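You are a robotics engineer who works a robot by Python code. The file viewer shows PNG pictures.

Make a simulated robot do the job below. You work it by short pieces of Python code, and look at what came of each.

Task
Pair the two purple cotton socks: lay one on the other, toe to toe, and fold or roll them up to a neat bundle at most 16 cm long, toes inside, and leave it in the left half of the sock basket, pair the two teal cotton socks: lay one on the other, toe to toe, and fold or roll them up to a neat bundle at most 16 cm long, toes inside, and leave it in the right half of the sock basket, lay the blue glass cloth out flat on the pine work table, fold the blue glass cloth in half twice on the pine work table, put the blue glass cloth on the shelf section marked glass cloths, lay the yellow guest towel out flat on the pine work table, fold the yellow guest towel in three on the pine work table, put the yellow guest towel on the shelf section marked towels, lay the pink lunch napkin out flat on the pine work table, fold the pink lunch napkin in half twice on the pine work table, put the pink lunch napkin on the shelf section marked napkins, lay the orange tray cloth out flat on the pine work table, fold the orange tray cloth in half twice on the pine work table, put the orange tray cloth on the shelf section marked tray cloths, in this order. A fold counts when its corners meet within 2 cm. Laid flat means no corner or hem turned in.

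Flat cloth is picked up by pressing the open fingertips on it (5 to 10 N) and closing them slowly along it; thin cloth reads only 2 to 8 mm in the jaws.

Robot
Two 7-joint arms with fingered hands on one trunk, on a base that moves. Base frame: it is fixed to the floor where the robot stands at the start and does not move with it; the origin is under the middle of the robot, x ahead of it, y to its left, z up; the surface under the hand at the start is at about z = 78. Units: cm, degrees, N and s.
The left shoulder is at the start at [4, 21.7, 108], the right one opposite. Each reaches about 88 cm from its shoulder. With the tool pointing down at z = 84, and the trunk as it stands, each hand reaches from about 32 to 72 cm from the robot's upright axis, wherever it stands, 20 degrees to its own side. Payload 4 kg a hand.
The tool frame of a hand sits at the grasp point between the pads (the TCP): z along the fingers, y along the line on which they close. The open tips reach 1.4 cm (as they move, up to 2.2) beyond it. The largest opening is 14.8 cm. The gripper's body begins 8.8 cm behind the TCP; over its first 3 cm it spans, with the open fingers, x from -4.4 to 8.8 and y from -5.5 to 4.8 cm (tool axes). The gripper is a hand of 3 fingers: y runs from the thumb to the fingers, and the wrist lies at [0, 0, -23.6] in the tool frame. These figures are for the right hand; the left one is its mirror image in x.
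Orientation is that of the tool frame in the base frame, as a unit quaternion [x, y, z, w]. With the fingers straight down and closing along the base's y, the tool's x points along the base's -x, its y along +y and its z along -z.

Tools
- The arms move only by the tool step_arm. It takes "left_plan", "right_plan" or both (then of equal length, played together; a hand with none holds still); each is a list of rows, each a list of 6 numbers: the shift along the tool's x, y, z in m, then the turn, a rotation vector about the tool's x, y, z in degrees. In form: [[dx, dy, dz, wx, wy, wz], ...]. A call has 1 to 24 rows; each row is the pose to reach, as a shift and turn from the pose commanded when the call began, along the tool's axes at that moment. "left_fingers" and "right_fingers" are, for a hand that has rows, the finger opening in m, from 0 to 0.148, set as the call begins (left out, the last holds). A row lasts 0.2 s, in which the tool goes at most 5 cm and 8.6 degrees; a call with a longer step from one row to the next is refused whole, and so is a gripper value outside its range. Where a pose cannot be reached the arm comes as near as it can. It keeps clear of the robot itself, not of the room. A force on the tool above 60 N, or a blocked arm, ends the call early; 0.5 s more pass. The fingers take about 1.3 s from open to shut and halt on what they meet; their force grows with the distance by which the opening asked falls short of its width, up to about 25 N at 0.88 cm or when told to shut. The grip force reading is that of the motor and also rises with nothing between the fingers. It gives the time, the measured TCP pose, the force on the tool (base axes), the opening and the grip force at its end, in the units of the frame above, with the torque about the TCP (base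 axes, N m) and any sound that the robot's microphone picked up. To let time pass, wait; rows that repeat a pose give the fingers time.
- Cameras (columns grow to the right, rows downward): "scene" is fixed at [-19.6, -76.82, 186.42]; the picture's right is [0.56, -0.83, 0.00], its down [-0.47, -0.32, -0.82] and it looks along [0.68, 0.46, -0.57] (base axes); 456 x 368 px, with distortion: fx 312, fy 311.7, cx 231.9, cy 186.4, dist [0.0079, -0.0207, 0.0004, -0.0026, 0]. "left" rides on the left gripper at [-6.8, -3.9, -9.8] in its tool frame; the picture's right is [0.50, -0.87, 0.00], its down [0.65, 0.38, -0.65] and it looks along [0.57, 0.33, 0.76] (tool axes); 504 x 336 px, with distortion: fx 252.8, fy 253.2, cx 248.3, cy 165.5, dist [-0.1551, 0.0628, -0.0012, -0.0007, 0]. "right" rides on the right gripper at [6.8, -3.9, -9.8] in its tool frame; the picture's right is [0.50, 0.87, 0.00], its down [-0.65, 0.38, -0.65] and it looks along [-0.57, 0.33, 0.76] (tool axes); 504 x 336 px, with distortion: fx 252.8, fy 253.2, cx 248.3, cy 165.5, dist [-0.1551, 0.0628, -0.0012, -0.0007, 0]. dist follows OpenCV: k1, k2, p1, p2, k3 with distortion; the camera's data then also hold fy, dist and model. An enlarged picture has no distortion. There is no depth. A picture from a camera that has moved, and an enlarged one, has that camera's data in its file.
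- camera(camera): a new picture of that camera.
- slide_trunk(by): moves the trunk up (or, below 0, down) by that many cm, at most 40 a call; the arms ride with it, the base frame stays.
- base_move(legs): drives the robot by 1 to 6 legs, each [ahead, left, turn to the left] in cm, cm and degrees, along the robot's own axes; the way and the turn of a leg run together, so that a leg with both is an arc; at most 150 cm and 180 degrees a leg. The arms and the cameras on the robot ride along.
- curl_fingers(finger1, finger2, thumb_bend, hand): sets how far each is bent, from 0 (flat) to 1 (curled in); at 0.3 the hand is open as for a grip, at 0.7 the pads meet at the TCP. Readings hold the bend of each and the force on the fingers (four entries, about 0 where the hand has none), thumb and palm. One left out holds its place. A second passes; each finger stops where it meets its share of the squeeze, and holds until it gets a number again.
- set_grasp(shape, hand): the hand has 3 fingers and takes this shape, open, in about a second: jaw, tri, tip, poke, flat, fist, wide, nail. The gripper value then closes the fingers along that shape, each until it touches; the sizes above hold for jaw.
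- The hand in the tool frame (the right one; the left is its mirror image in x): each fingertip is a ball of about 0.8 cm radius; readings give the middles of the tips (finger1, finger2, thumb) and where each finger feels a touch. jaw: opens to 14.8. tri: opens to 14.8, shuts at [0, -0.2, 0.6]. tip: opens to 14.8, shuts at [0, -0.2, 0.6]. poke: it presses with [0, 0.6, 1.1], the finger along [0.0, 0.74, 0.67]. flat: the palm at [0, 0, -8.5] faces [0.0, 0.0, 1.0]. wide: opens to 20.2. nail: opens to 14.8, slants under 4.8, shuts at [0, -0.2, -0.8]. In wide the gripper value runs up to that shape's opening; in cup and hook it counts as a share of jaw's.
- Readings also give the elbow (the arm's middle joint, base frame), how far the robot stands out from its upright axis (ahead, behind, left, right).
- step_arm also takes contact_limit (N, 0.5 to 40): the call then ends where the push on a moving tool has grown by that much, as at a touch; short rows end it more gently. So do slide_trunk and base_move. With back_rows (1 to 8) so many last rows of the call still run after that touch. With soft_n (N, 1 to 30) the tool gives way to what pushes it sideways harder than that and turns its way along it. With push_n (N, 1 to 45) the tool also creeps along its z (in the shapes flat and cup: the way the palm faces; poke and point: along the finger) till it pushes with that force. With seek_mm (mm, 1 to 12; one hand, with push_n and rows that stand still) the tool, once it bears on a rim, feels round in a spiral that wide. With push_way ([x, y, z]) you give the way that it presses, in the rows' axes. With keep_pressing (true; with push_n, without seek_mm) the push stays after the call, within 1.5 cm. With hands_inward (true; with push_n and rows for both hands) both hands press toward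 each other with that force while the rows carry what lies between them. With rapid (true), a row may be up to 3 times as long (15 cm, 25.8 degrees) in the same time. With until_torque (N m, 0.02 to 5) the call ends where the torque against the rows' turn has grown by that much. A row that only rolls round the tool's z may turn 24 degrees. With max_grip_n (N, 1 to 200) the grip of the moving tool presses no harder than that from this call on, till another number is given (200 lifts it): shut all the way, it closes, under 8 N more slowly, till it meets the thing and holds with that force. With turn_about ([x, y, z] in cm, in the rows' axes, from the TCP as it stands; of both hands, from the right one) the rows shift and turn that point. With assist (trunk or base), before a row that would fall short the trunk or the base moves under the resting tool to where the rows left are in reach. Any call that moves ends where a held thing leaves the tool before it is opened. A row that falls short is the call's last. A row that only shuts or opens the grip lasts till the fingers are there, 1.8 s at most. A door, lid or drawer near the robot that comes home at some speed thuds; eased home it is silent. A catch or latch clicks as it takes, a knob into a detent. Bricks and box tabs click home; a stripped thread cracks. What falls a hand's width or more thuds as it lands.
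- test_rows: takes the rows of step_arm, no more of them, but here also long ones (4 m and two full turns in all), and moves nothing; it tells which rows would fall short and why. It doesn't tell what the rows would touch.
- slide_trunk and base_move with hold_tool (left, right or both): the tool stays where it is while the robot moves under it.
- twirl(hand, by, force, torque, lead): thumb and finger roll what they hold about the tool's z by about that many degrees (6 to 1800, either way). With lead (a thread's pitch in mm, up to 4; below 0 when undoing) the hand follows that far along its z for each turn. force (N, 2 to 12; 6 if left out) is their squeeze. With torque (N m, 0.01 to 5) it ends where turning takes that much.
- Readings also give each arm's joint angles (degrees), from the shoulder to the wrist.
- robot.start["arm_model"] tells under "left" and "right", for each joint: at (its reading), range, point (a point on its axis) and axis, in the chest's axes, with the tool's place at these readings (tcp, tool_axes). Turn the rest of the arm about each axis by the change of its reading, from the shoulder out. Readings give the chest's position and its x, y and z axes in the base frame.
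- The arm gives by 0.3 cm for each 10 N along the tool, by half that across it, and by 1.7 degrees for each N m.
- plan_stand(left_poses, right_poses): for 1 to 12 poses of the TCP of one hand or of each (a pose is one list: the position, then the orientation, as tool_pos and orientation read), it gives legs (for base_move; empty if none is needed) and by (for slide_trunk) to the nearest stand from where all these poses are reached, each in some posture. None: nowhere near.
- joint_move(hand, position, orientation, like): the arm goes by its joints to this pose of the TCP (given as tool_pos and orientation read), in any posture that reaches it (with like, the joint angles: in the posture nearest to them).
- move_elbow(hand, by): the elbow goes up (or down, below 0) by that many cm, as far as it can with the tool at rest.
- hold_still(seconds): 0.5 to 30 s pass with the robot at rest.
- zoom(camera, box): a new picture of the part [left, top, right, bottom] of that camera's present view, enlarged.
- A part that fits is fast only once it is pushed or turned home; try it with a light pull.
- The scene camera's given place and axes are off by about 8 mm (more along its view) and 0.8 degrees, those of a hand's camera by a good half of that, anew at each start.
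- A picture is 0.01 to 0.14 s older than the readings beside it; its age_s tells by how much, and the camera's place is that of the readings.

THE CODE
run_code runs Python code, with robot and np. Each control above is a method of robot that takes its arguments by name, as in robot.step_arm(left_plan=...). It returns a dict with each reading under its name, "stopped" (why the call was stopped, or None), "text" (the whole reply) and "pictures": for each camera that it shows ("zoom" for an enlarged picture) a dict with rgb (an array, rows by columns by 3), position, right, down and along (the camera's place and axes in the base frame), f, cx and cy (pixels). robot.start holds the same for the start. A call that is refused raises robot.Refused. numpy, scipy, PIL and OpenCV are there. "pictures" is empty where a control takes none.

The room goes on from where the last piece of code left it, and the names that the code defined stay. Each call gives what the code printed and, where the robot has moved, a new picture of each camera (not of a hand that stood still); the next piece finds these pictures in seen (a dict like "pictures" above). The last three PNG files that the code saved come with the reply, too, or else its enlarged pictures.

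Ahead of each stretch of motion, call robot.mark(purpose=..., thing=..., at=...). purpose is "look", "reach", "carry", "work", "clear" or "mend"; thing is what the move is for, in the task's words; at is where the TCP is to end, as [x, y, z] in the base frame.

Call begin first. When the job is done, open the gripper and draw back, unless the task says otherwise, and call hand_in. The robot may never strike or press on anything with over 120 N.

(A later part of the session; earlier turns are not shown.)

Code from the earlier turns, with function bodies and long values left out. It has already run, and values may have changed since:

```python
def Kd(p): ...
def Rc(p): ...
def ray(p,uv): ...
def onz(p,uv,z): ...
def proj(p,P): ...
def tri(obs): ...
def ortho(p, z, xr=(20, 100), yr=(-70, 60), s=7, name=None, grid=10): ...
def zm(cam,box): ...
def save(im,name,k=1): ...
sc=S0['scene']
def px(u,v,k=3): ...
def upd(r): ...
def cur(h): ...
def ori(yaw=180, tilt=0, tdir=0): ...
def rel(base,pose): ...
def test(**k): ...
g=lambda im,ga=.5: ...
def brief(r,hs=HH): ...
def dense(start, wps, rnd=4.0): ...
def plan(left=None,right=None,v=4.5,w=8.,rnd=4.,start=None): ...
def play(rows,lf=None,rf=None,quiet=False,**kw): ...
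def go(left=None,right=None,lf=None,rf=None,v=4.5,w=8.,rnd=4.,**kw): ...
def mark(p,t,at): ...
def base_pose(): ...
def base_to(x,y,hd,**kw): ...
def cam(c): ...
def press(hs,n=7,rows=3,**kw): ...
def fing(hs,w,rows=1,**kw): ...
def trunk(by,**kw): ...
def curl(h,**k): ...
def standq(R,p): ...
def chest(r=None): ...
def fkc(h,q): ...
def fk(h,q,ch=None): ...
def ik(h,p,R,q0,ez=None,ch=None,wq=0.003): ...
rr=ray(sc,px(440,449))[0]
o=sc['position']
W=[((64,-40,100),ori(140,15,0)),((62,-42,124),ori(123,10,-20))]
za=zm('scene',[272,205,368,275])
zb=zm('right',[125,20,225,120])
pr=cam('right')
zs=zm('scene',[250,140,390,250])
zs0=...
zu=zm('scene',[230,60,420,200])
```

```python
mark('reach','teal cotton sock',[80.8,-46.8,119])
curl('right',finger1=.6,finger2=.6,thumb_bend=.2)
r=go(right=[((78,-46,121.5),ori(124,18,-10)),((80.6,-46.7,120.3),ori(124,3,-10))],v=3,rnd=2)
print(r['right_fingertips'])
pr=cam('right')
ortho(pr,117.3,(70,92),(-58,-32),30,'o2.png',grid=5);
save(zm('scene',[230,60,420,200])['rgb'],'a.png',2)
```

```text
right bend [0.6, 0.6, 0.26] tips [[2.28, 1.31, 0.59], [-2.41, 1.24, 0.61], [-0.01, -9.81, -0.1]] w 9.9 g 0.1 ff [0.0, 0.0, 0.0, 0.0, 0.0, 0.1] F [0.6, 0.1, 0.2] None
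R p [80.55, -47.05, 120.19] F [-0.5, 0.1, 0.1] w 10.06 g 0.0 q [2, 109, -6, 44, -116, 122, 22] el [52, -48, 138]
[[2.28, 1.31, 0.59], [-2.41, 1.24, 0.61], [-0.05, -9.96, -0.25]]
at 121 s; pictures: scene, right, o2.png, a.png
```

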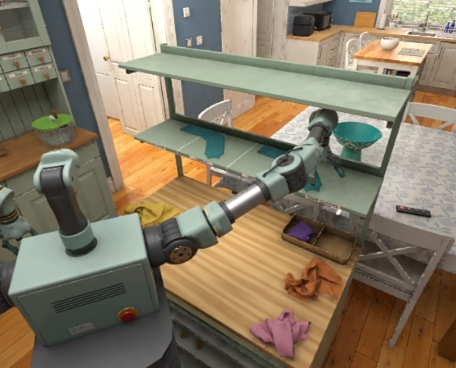

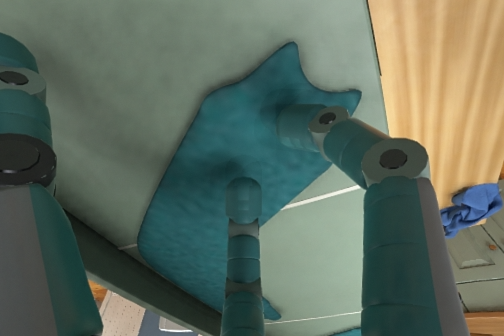

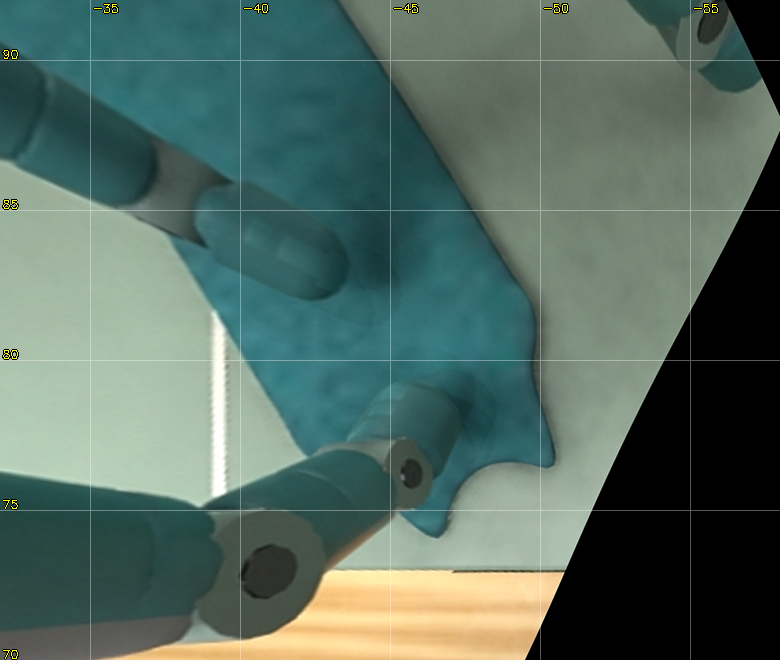

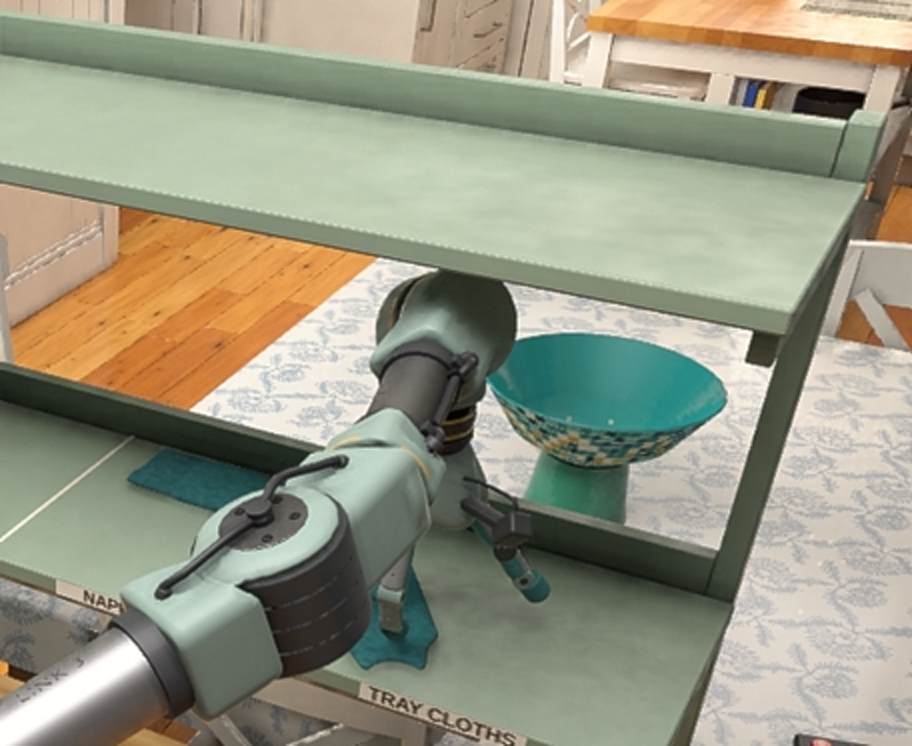

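```python
go(right=[((79.7,-46.9,119.6),ori(124))],v=1.5)
r=press('right',8,rows=7)
p1=cam('right')
curl('right',finger1=.75,finger2=.75)
p2=cam('right')
mark('carry','teal cotton sock',[74,-47,120.5])
p,R=cur('right')
rows={'right':[(p+[0,0,dz],R) for dz in (.2,.5,1)]+[(p+[-1.5,-.3,1.4],ori(124,3,0)),(p+[-4,-.6,1.6],ori(124,7,0))]}
r=play(rows); print(r['right_bend'],r['right_fingertips'])
save(np.hstack([p1['rgb'],p2['rgb']]),'l.png',1.5)
```

```text
R p [79.6, -46.81, 119.54] F [0.3, -0.5, 0.3] w 9.91 g 0.1 q [0, 110, -7, 43, -115, 124, 20] el [52, -47, 138]
R p [79.57, -46.68, 118.62] F [1.3, 0.7, 8.5] w 9.92 g 0.1 q [3, 108, -8, 45, -116, 122, 22] el [52, -48, 137]
right bend [0.71, 0.71, 0.24] tips [[0.82, 0.26, 0.35], [-0.82, 0.25, 0.26], [-0.03, -9.99, -0.27]] w 8.68 g 0.0 ff [0.1, 0.1, 0.0, 0.0, 0.1, 0.1] F [-0.1, 1.6, 3.4] None
R p [75.42, -47.37, 119.82] F [-0.4, -1.0, -0.6] w 8.48 g 0.1 q [39, 114, -37, 72, -114, 114, 40] el [46, -55, 138]
[0.71, 0.71, 0.31] [[0.78, 0.2, 0.35], [-0.69, 0.12, 0.35], [-0.04, -9.89, -0.32]]
at 129 s; pictures: scene, right, l.png
```

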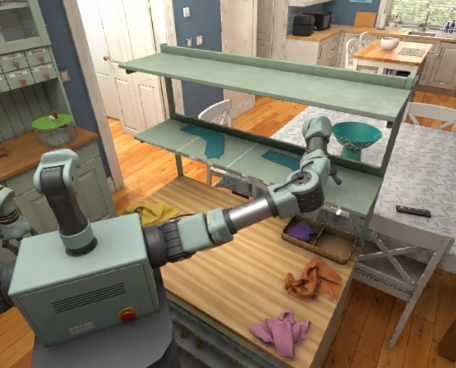

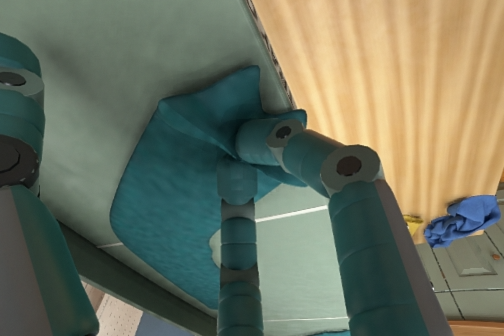

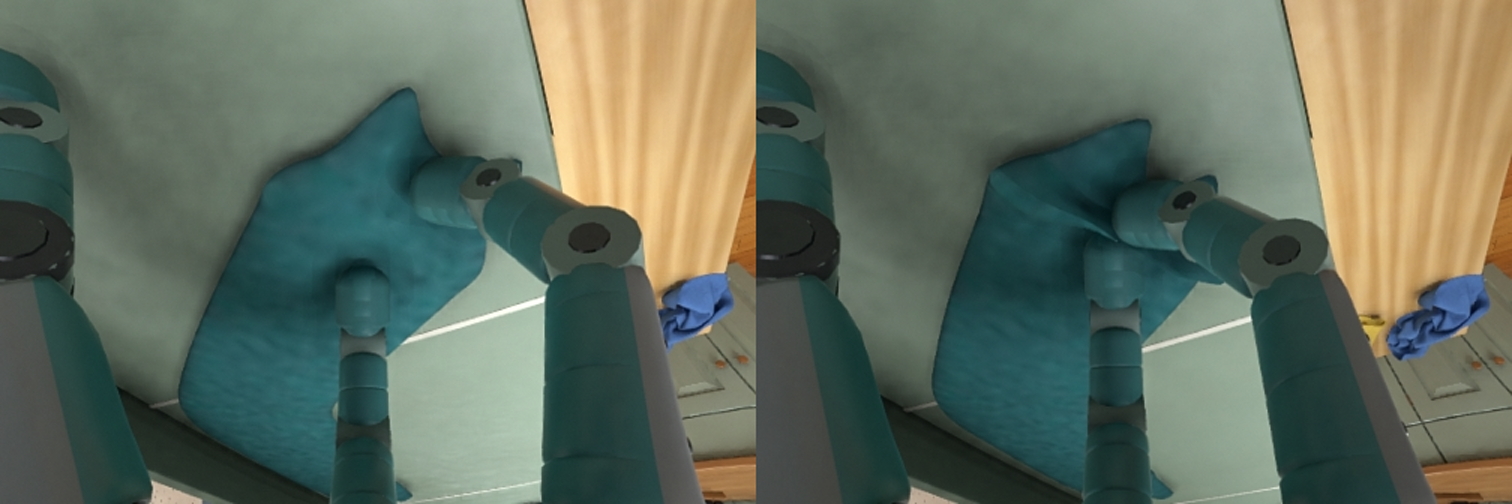

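```python
mark('carry','teal cotton sock',[52,0,123])
r=go(right=[((60,-44,122),ori(130,10,0)),((52,-22,124),ori(150,0,0)),((52,0,124),ori(168,0,0))],v=3,rnd=8)
print(r['right_bend'],r['right_fingertips'])
za=zm('scene',[140,150,260,290]); save(g(za['rgb'],.7),'a.png',1.7)
```

```text
R p [52.24, -0.18, 124.11] F [-0.3, -0.1, 0.6] w 8.49 g 0.1 q [-33, 139, 43, 99, -82, 100, 73] el [51, -29, 149]
[0.71, 0.71, 0.31] [[0.78, 0.2, 0.35], [-0.75, -0.04, 0.3], [-0.04, -9.89, -0.32]]
at 134 s; pictures: scene, right, a.png
```

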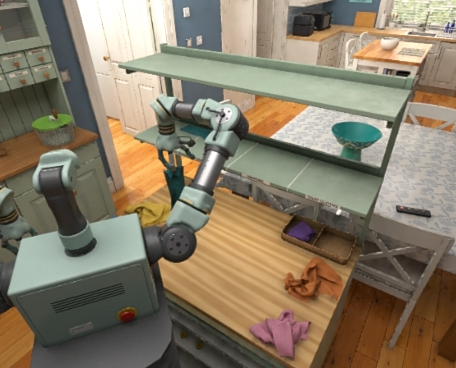

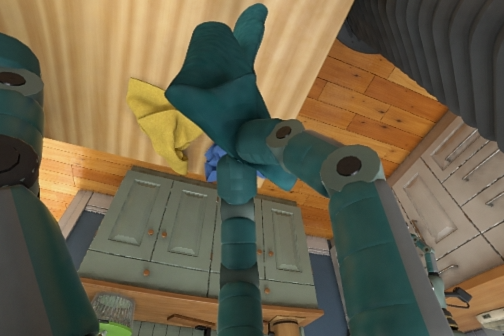

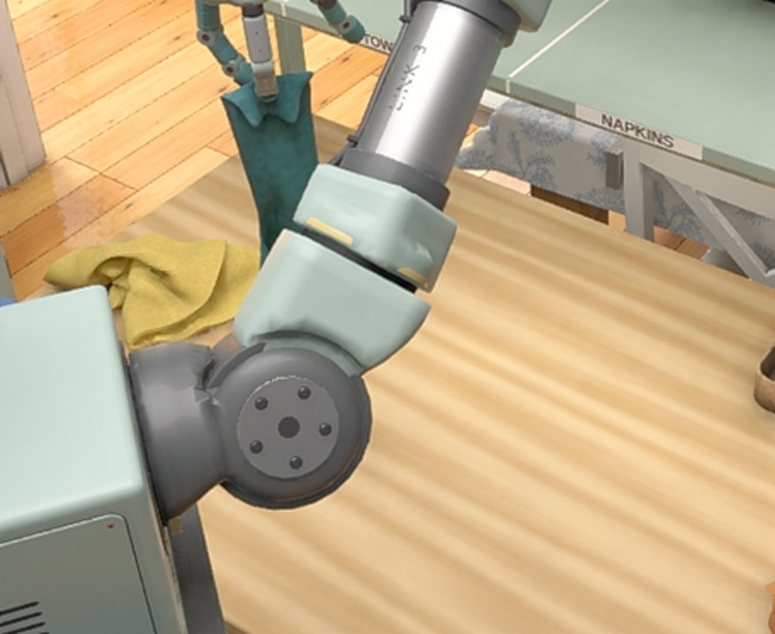

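```python
mark('carry','teal cotton sock',[51,-33,80.4])
W=[((54,10,115),ori(168)),((54,5,110),ori(168)),((54,-14,94),ori(163)),((51,-33,80.6),ori(150))]
r=test(right=W)
if 'every row' in r['text']:
    go(right=W,v=3,rnd=4)
    za=zm('scene',[160,200,290,320]); save(g(za['rgb'],.7),'a.png',1.7)
```

```text
every row is in reach
right fingertips at the last pose, as now bent (base frame): [[50.3, -33.5, 80.3], [51.2, -32.2, 80.3], [59.4, -37.8, 80.9]]
R p [50.83, -33.03, 80.72] F [-0.7, 1.0, 0.7] w 8.49 g 0.0 q [-58, 68, 20, 125, -146, 79, 89] el [44, -57, 117]
at 140 s; pictures: scene, right, a.png
```

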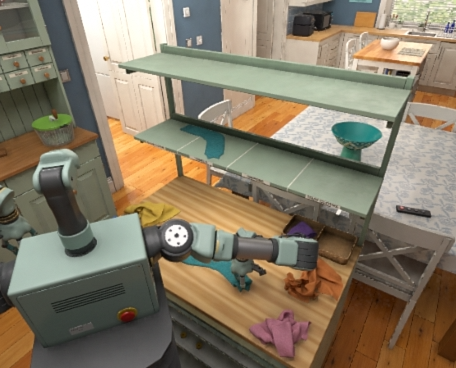

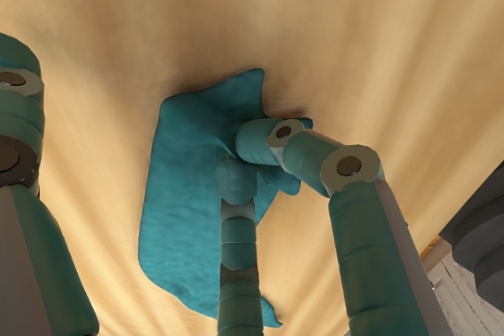

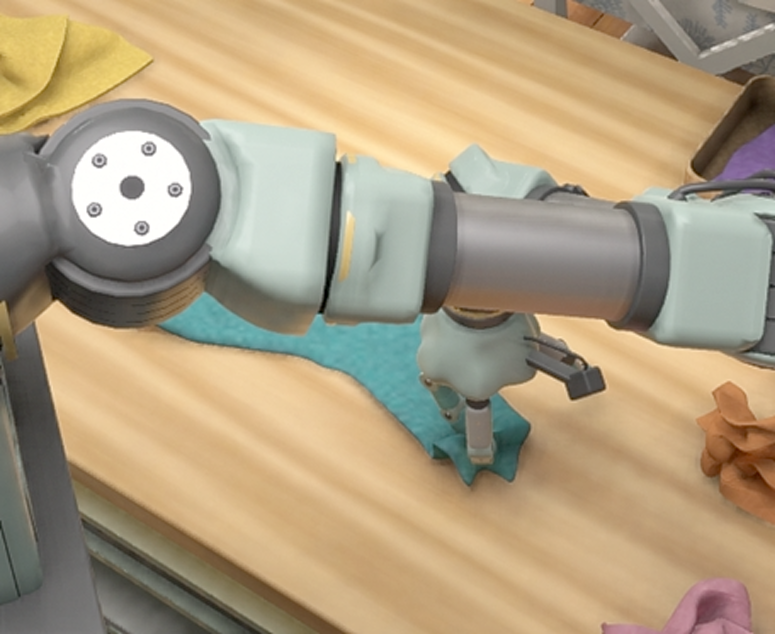

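```python
go(right=[((50.8,-33.2,79.8),ori(150))],v=1.5)
r=press('right',2.5,rows=4)
mark('clear','teal cotton sock',[51,-33,88])
curl('right',finger1=.55,finger2=.65)
p1=cam('right')
r=go(right=[((50.8,-33.5,83),ori(150)),((54,-28,96),ori(140))],v=4,rnd=2)
za=zm('scene',[160,200,290,320]); save(g(za['rgb'],.7),'a.png',1.7)
save(p1['rgb'],'b.png',1.5)
ortho(cam('right'),78.3,(40,72),(-42,12),16,'o2.png',grid=5);
```

```text
R p [50.69, -32.97, 79.72] F [-0.7, -0.9, 0.3] w 8.49 g 0.0 q [-56, 68, 18, 124, -148, 78, 90] el [44, -57, 116]
R p [50.56, -33.02, 79.49] F [-0.4, 0.9, 1.4] w 8.48 g 0.0 q [-56, 68, 17, 124, -148, 78, 90] el [44, -57, 116]
right bend [0.59, 0.67, 0.31] tips [[2.54, 1.5, 0.53], [-1.29, 0.72, 0.47], [-0.04, -9.89, -0.32]] w 10.15 g 0.1 ff [0.1, 0.1, 0.1, 0.0, 0.0, 0.0] F [1.1, -0.4, 2.7] None
R p [53.98, -28.21, 96.1] F [-0.4, -0.4, 0.1] w 10.61 g 0.0 q [-50, 71, 48, 133, -141, 116, 83] el [47, -55, 118]
at 146 s; pictures: scene, right, a.png, b.png, o2.png
```

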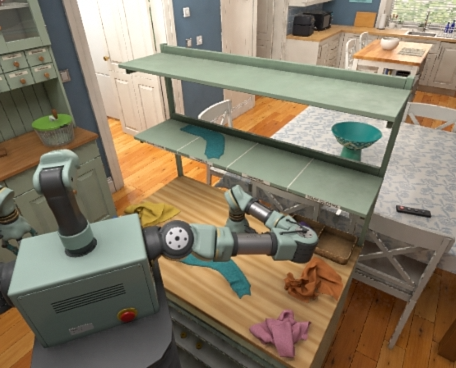

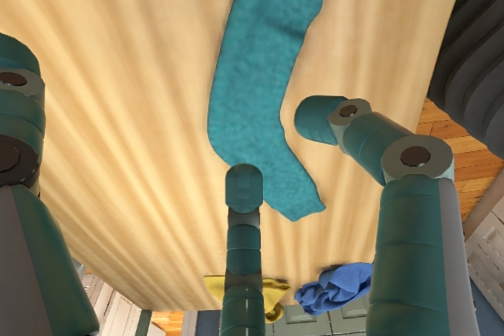

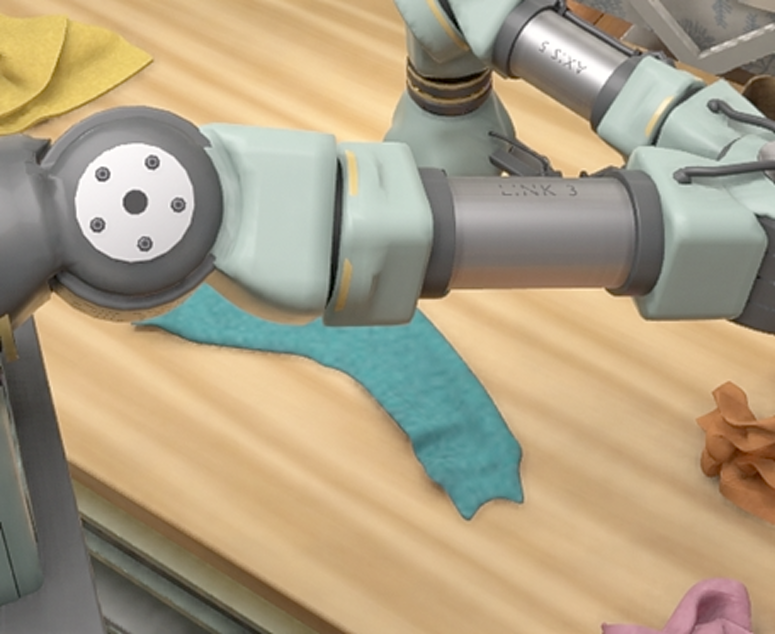

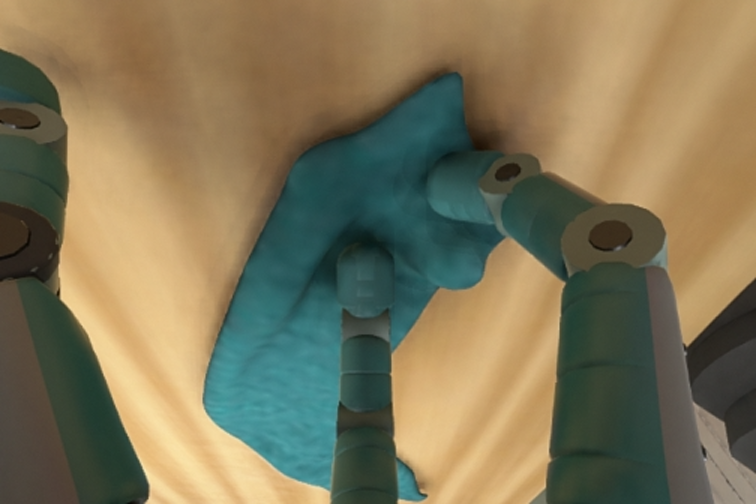

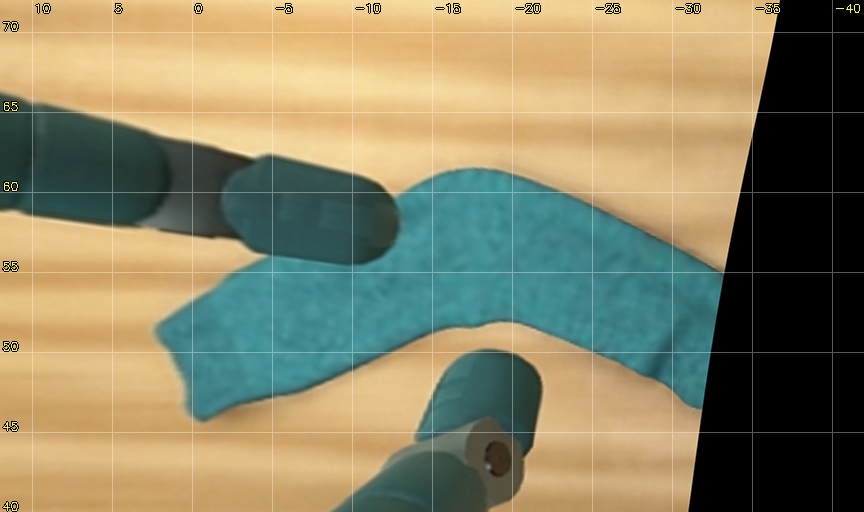

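```python
ortho(zm('scene',[160,220,270,320]),78.3,(40,72),(-42,12),16,'o1.png',grid=5);
mark('reach','teal cotton sock',[78.4,-0.6,120.3])
base_to(2,-9,54)
W=[((59,-6,120),ori(128,10,0)),((66,-3,122.5),ori(124,18,10)),((76,-1,121.7),ori(124,16,10)),((78.4,-.6,120.3),ori(124,3,10))]
r=test(right=W)
if 'every row' in r['text']:
    go(right=W[:2],rnd=5)
    curl('right',finger1=.6,finger2=.6,thumb_bend=.2)
    pr=cam('right'); ortho(pr,117.3,(70,92),(-12,14),30,'o2.png',grid=5);
```

```text
base [2.51, -8.99, 53.9] None
every row is in reach
right fingertips at the last pose, as now bent (base frame): [[74.9, -0.9, 119.6], [79.2, 0.9, 119.9], [84.0, -8.9, 120.9]]
R p [66.21, -3.03, 122.81] F [-1.1, -0.6, -0.3] w 10.61 g 0.0 q [-38, 108, 63, 107, -134, 130, 93] el [55, -31, 136]
right bend [0.6, 0.6, 0.25] tips [[2.36, 1.27, 0.62], [-2.36, 1.29, 0.58], [-0.04, -9.89, -0.32]] w 10.02 g 0.0 ff [0.0, 0.0, 0.0, 0.0, 0.1, 0.1] F [0.2, 0.3, -0.3] None
at 151 s; pictures: scene, right, left, o1.png, o2.png
```

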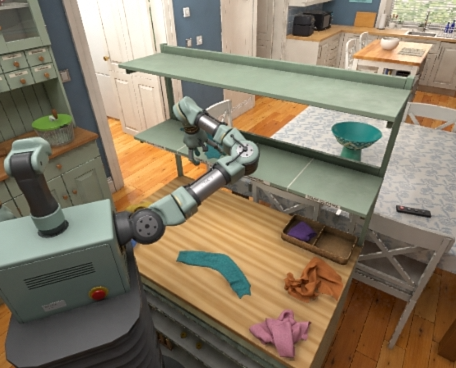

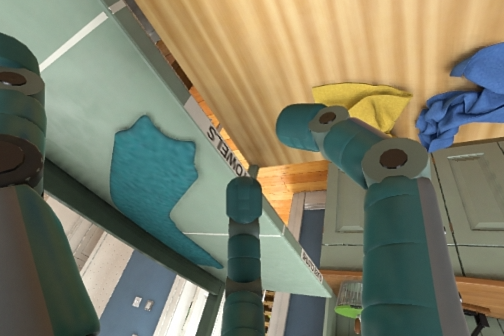

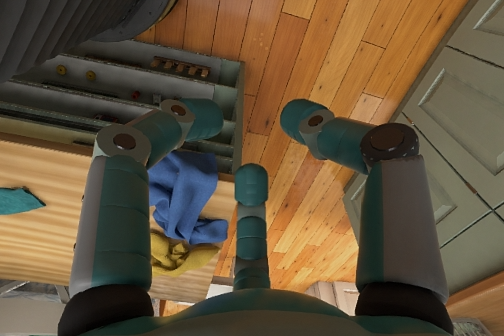

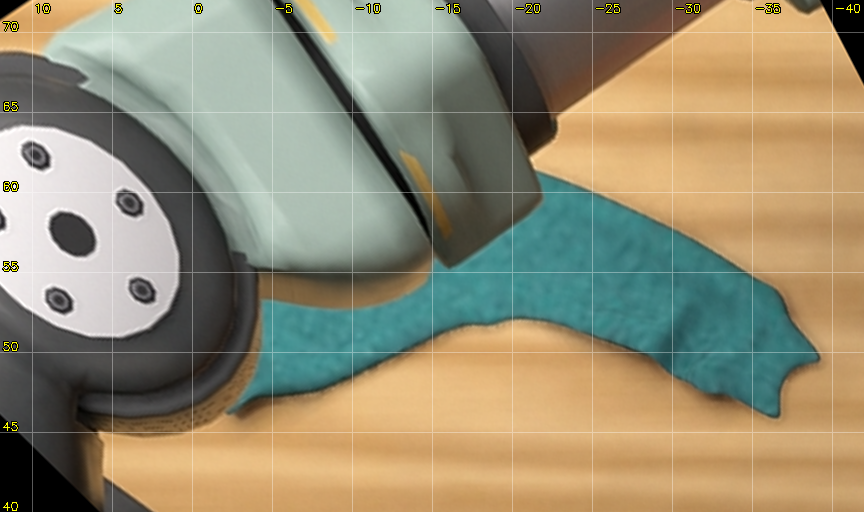

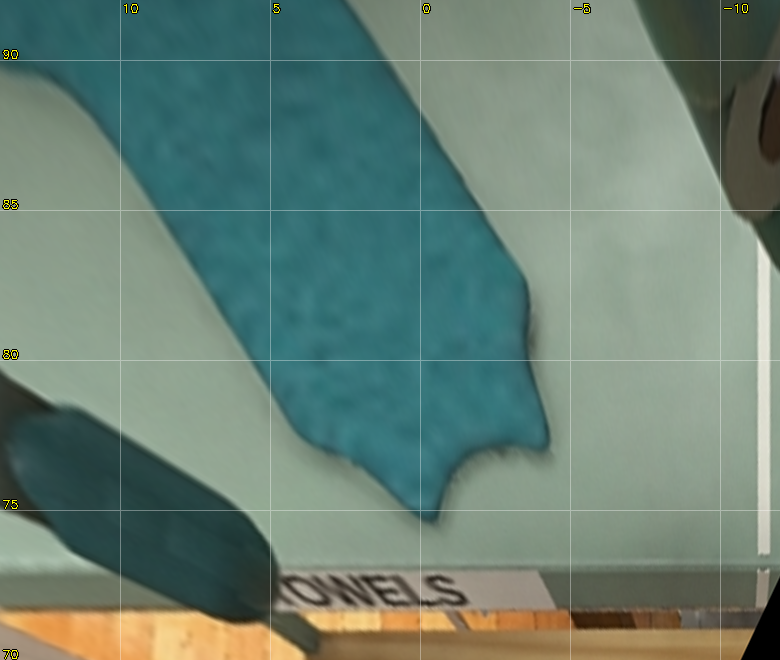

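```python
r=go(right=[((77.5,-1.2,121.5),ori(124,16,10)),((80.4,-.9,120.2),ori(124,2,10)),((80.4,-.9,119.2),ori(124))],v=3,w=6,rnd=1.5)
r=press('right',8,rows=5)
p1=cam('right')
curl('right',finger1=.75,finger2=.75)
p2=cam('right')
mark('carry','teal cotton sock',[54,8,124])
p,R=cur('right')
rows={'right':[(p+[0,0,dz],R) for dz in (.2,.5,1)]+[(p+[-1.5,-.3,1.4],ori(124,3,0)),(p+[-4,-.6,1.6],ori(124,7,0))]}
r=play(rows); print(r['right_bend'],r['right_fingertips'])
save(np.hstack([p1['rgb'],p2['rgb']]),'l.png',1.5)
ortho(zm('scene',[160,220,270,320]),78.3,(40,72),(-42,12),16,'o1.png',grid=5);
```

```text
R p [80.24, -0.96, 119.16] F [-0.5, -0.4, 0.8] w 9.98 g 0.0 q [-59, 128, 58, 41, -116, 124, 52] el [57, -16, 137]
R p [80.21, -0.81, 118.59] F [0.0, 0.0, 8.9] w 9.93 g 0.0 q [-59, 128, 58, 42, -115, 122, 54] el [57, -17, 137]
right bend [0.71, 0.71, 0.22] tips [[0.82, 0.22, 0.27], [-0.77, 0.25, 0.33], [0.02, -9.95, -0.32]] w 8.69 g 0.1 ff [0.1, 0.0, 0.1, 0.0, 0.0, 0.1] F [-0.5, 1.1, 2.7] None
R p [76.16, -1.54, 119.78] F [-0.4, 0.4, -1.1] w 8.53 g 0.0 q [-49, 119, 58, 70, -121, 120, 73] el [56, -24, 138]
[0.71, 0.71, 0.31] [[0.87, 0.11, 0.35], [-0.77, 0.25, 0.33], [0.01, -9.92, -0.29]]
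at 160 s; pictures: scene, right, l.png, o1.png
```

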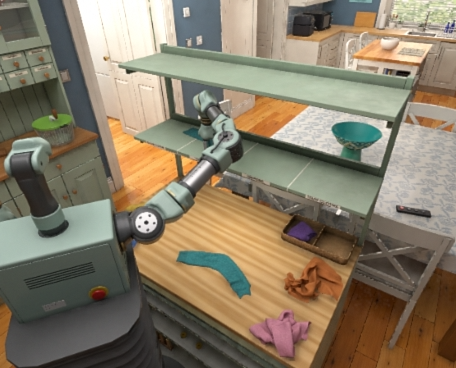

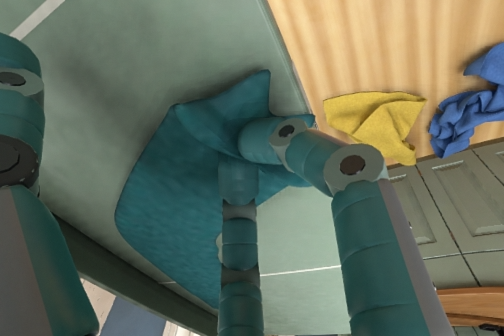

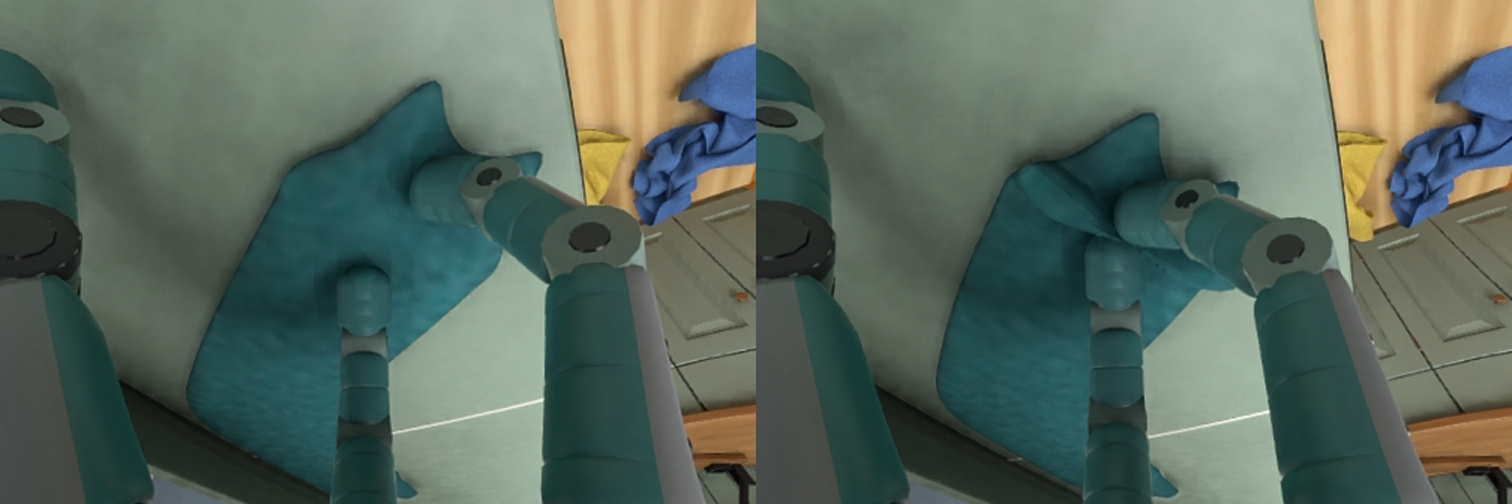

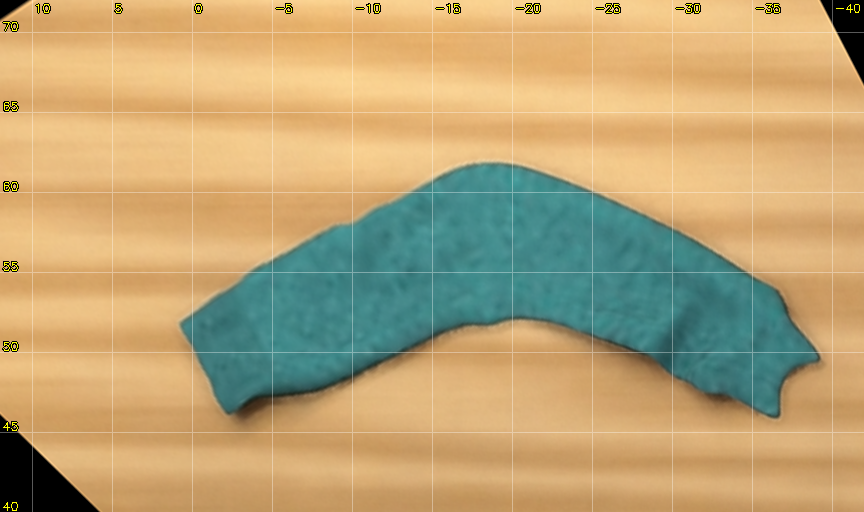

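```python
W=[((60,-2,122),ori(130,10,0)),((46,-8,124),ori(150,0,0)),((54,6,117),ori(168,0,0))]
r=test(right=W)
r=go(right=W,v=3,rnd=8)
za=zm('scene',[140,160,260,290]); save(g(za['rgb'],.7),'a.png',1.7)
save(g(cam('left')['rgb'],.7),'b.png',1.7)
```

```text
every row is in reach
right fingertips at the last pose, as now bent (base frame): [[53.9, 5.2, 116.6], [54.1, 6.9, 116.6], [63.8, 4.0, 117.3]]
R p [54.25, 6.19, 116.97] F [-0.1, 0.3, 1.0] w 8.54 g 0.2 q [-49, 121, 64, 110, -105, 112, 77] el [57, -22, 138]
at 165 s; pictures: scene, right, a.png, b.png
```

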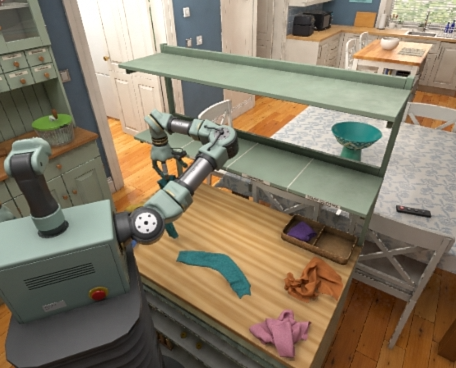

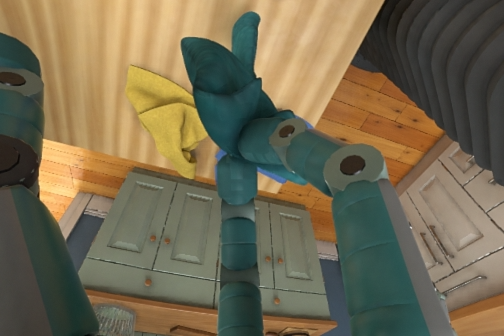

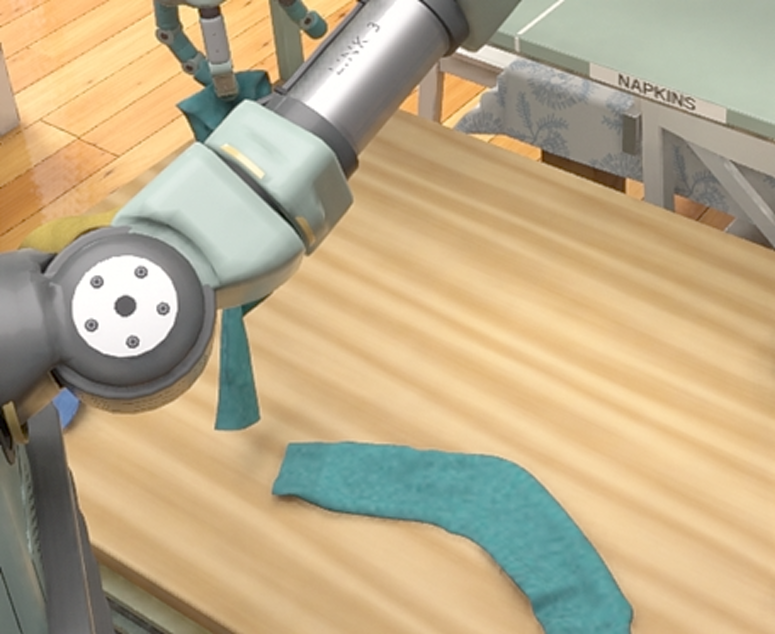

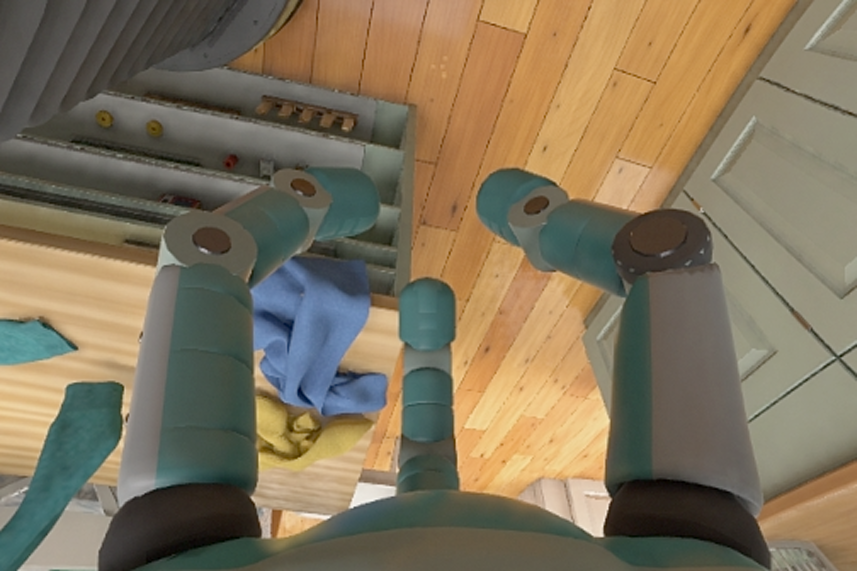

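```python
za=zm('scene',[140,160,260,290]); pl=cam('left'); pr=cam('right')
save(g(za['rgb'],.7),'a.png',1.7); save(g(pl['rgb'],.7),'b.png',1.7); save(g(pr['rgb'],.7),'c.png',1.7)
for a in ((217,430),(259,420)):
    for b in ((68,383),(123,382)):
        print(a,b,tri([(za,px(*a,1.7)),(pl,px(*b,1.7))]))
```

```text
(217, 430) (68, 383) (array([47.71,  5.21, 83.27]), [1.6492402843835627, 1.6492402843835774])
(217, 430) (123, 382) (array([51.05,  9.12, 79.11]), [2.3261631747955196, 2.326163174795531])
(259, 420) (68, 383) (array([51.19,  3.4 , 81.87]), [1.0928564656006048, 1.092856465600609])
(259, 420) (123, 382) (array([54.93,  7.47, 77.36]), [1.7865979378265553, 1.786597937826529])
at 168 s; pictures: a.png, b.png, c.png
```

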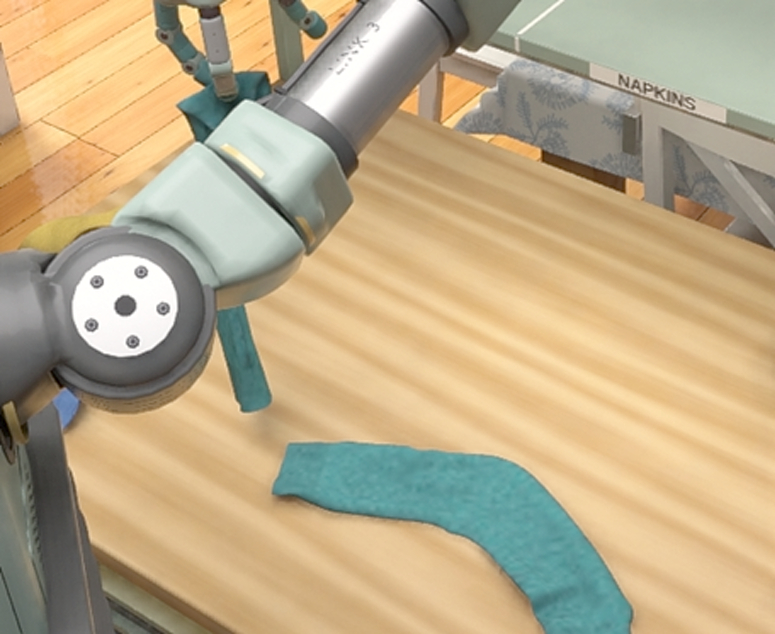

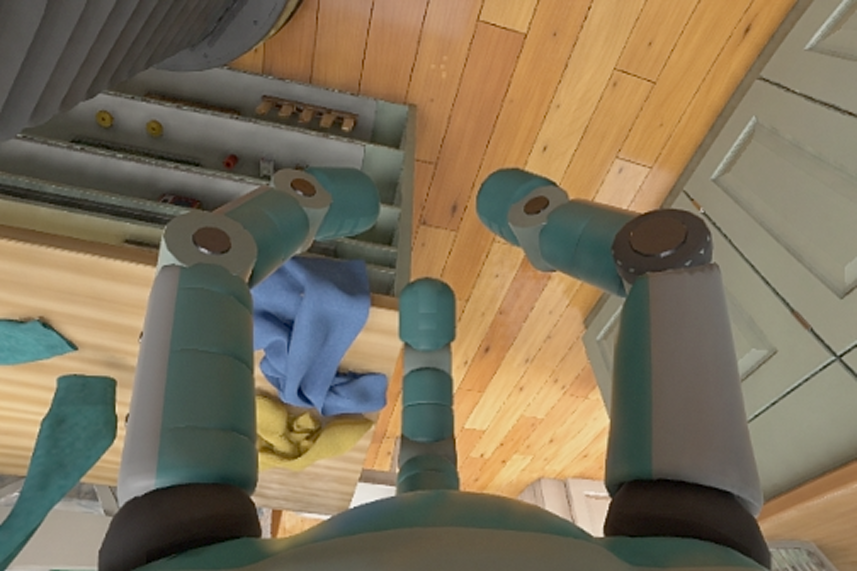

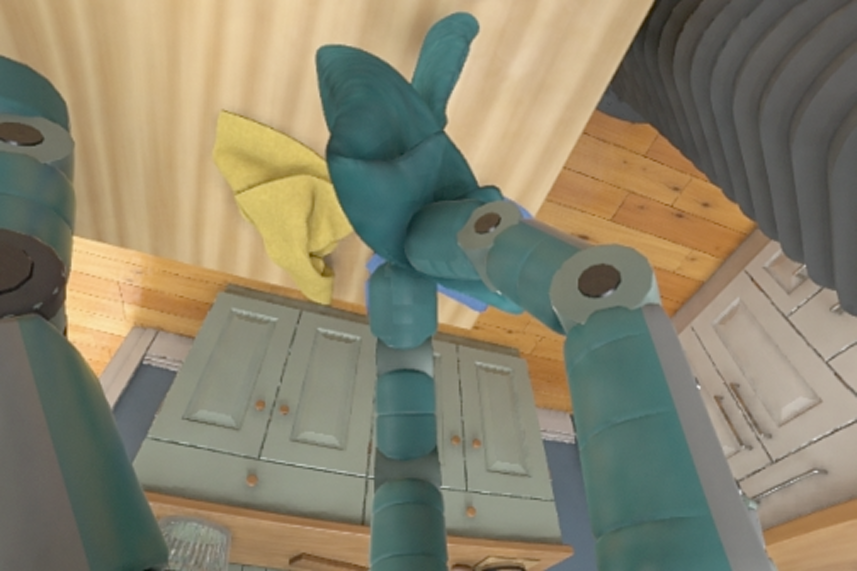

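```python
za=zm('scene',[150,205,200,255]); zl=zm('left',[0,200,110,336]); zr=zm('right',[170,0,310,140])
save(g(za['rgb'],.7),'a.png',1.5); save(g(zl['rgb'],.7),'b.png',1.5); save(g(zr['rgb'],.7),'c.png',1.5)
za0=zm('scene',[140,160,260,290])
for a in ((240,412),(271,402)):
    for b in ((57,377),(115,378)):
        print(a,b,tri([(za0,px(*a,1.7)),(pl,px(*b,1.7))]))
```

```text
(240, 412) (57, 377) (array([49.06,  3.71, 83.37]), [0.26036697575251844, 0.2603669757525193])
(240, 412) (115, 378) (array([52.78,  7.8 , 79.03]), [1.0364878626221263, 1.0364878626221123])
(271, 402) (57, 377) (array([51.66,  2.38, 82.47]), [0.30463378779868006, 0.30463378779869354])
(271, 402) (115, 378) (array([55.69,  6.59, 77.87]), [0.4787488513253224, 0.4787488513253174])
at 171 s; pictures: a.png, b.png, c.png
```

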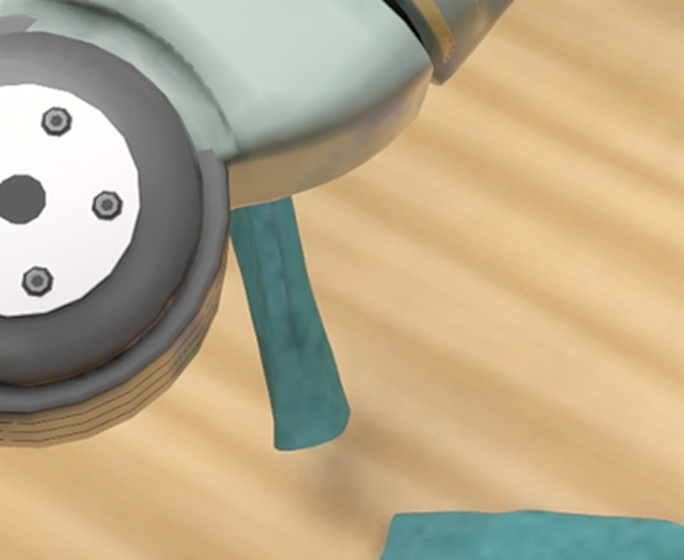

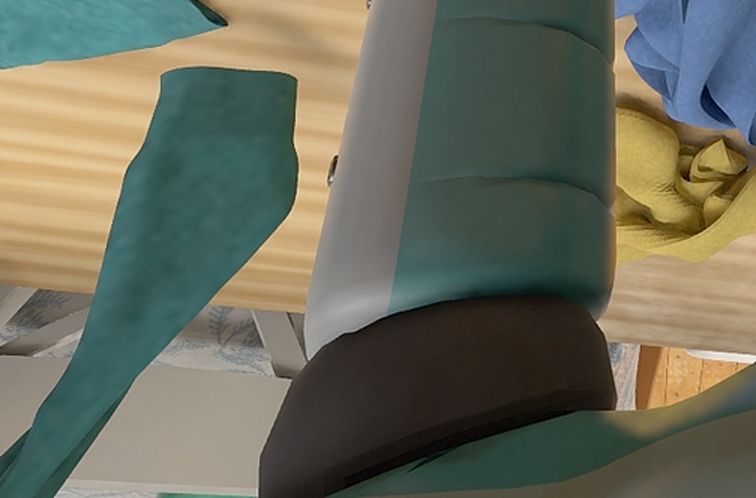

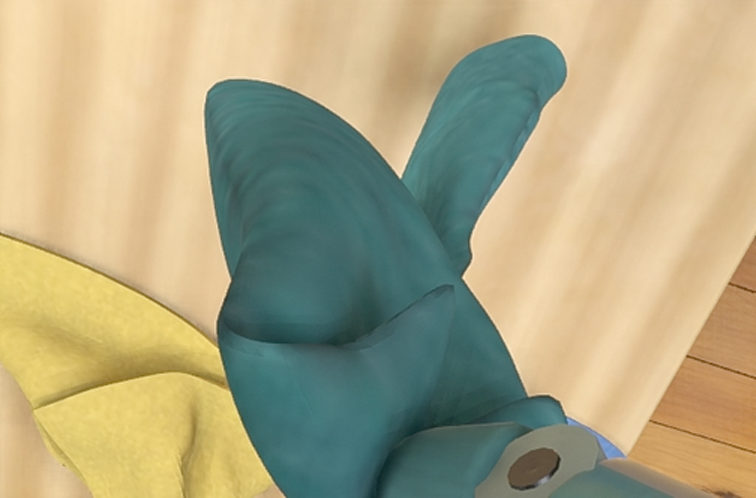

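```python
mark('carry','teal cotton sock',[50.7,-33,80.6])
r=go(right=[((51,5,116),ori(130))],v=1.5,w=4)
r=go(right=[((51.3,1,112.5),ori(133)),((54.5,-12,99),ori(155))],v=2.5,w=4,rnd=3)
za=zm('scene',[160,200,270,310]); save(g(za['rgb'],.7),'a.png',1.7)
save(g(zm('left',[0,150,120,300])['rgb'],.7),'b.png',1.5)
```

```text
R p [50.93, 4.84, 115.92] F [-0.6, -0.3, 0.3] w 8.53 g 0.0 q [-48, 120, 63, 118, -103, 110, 122] el [57, -23, 138]
R p [54.46, -11.88, 99.03] F [-0.5, -0.5, -0.3] w 8.58 g 0.1 q [-47, 83, 45, 132, -131, 111, 80] el [52, -40, 123]
at 176 s; pictures: scene, right, a.png, b.png
```

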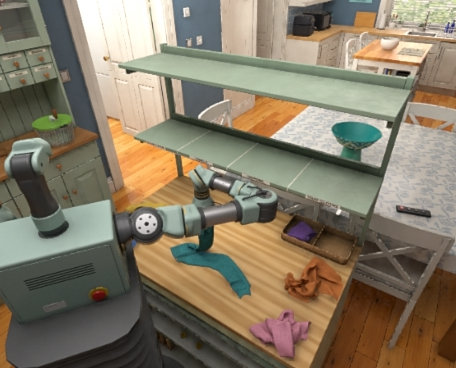

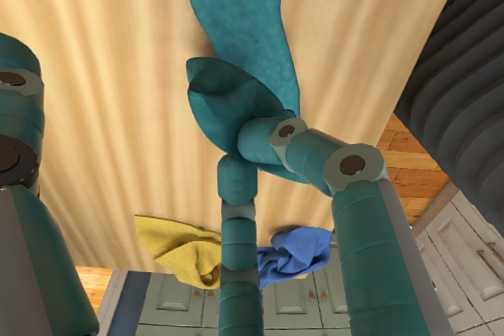

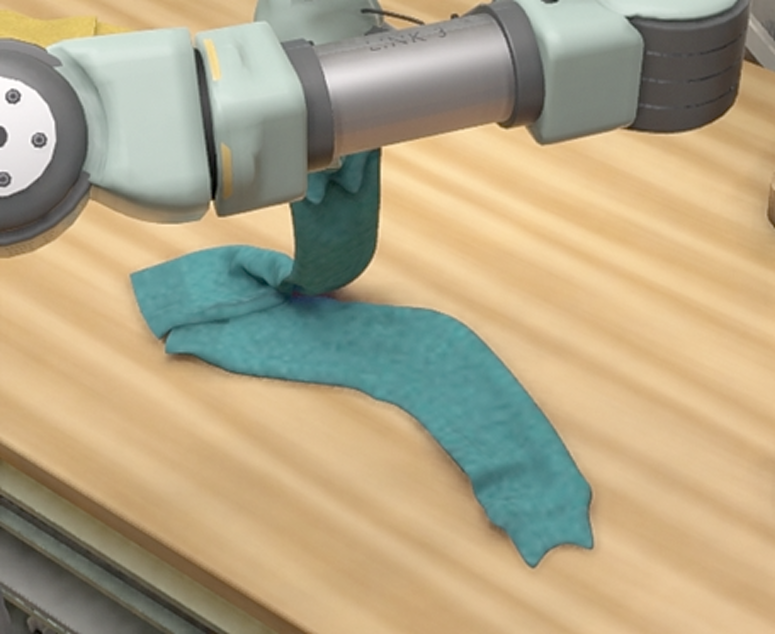

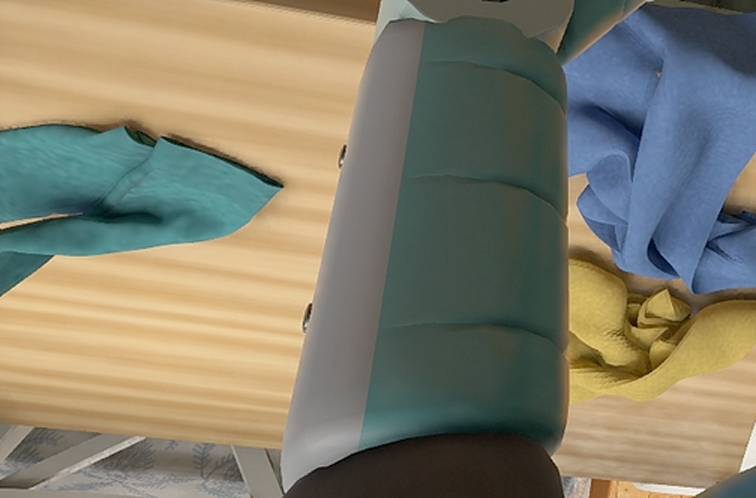

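```python
r=go(right=[((53.5,-19,96),ori(165)),((52.5,-24,91.5),ori(165))],v=2,w=4,rnd=3)
za=zm('scene',[160,220,260,310]); save(g(za['rgb'],.7),'a.png',1.7)
save(g(zm('left',[0,150,120,300])['rgb'],.7),'b.png',1.5)
```

```text
R p [52.47, -24.19, 91.48] F [-0.1, 0.0, -0.9] w 8.59 g 0.0 q [-59, 56, 52, 132, -148, 114, 45] el [39, -49, 115]
at 179 s; pictures: scene, right, a.png, b.png
```

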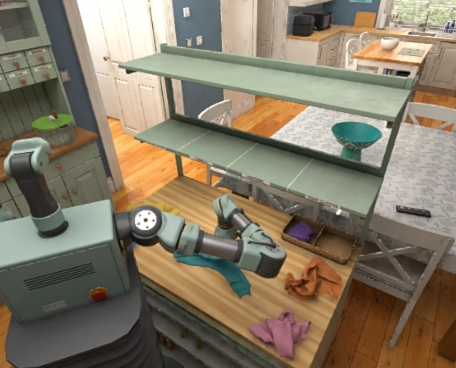

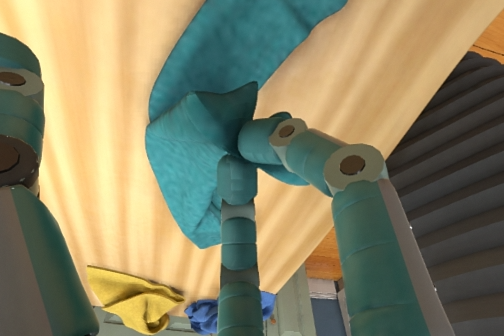

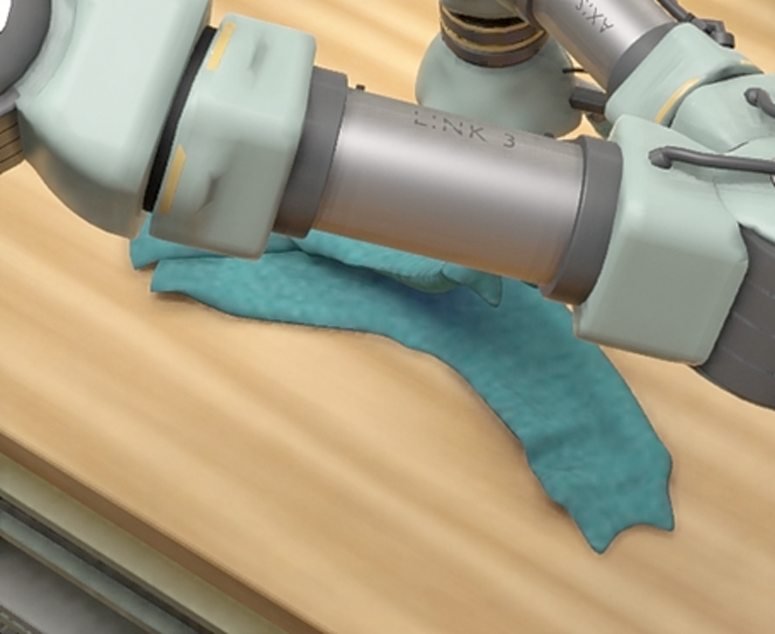

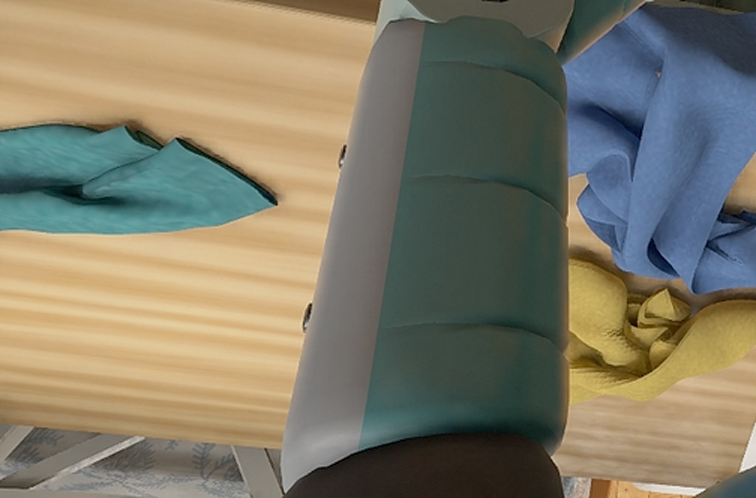

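```python
zr=zm('right',[130,130,280,270]); save(g(zr['rgb'],.7),'c.png',1.7)
ortho(cam('right'),78.5,(40,72),(-42,12),16,'o2.png',grid=5);
ortho(zm('left',[0,150,120,300]),78.6,(40,72),(-22,12),20,'o1.png',grid=5);
```

```text
at 179 s; pictures: c.png, o2.png, o1.png
```

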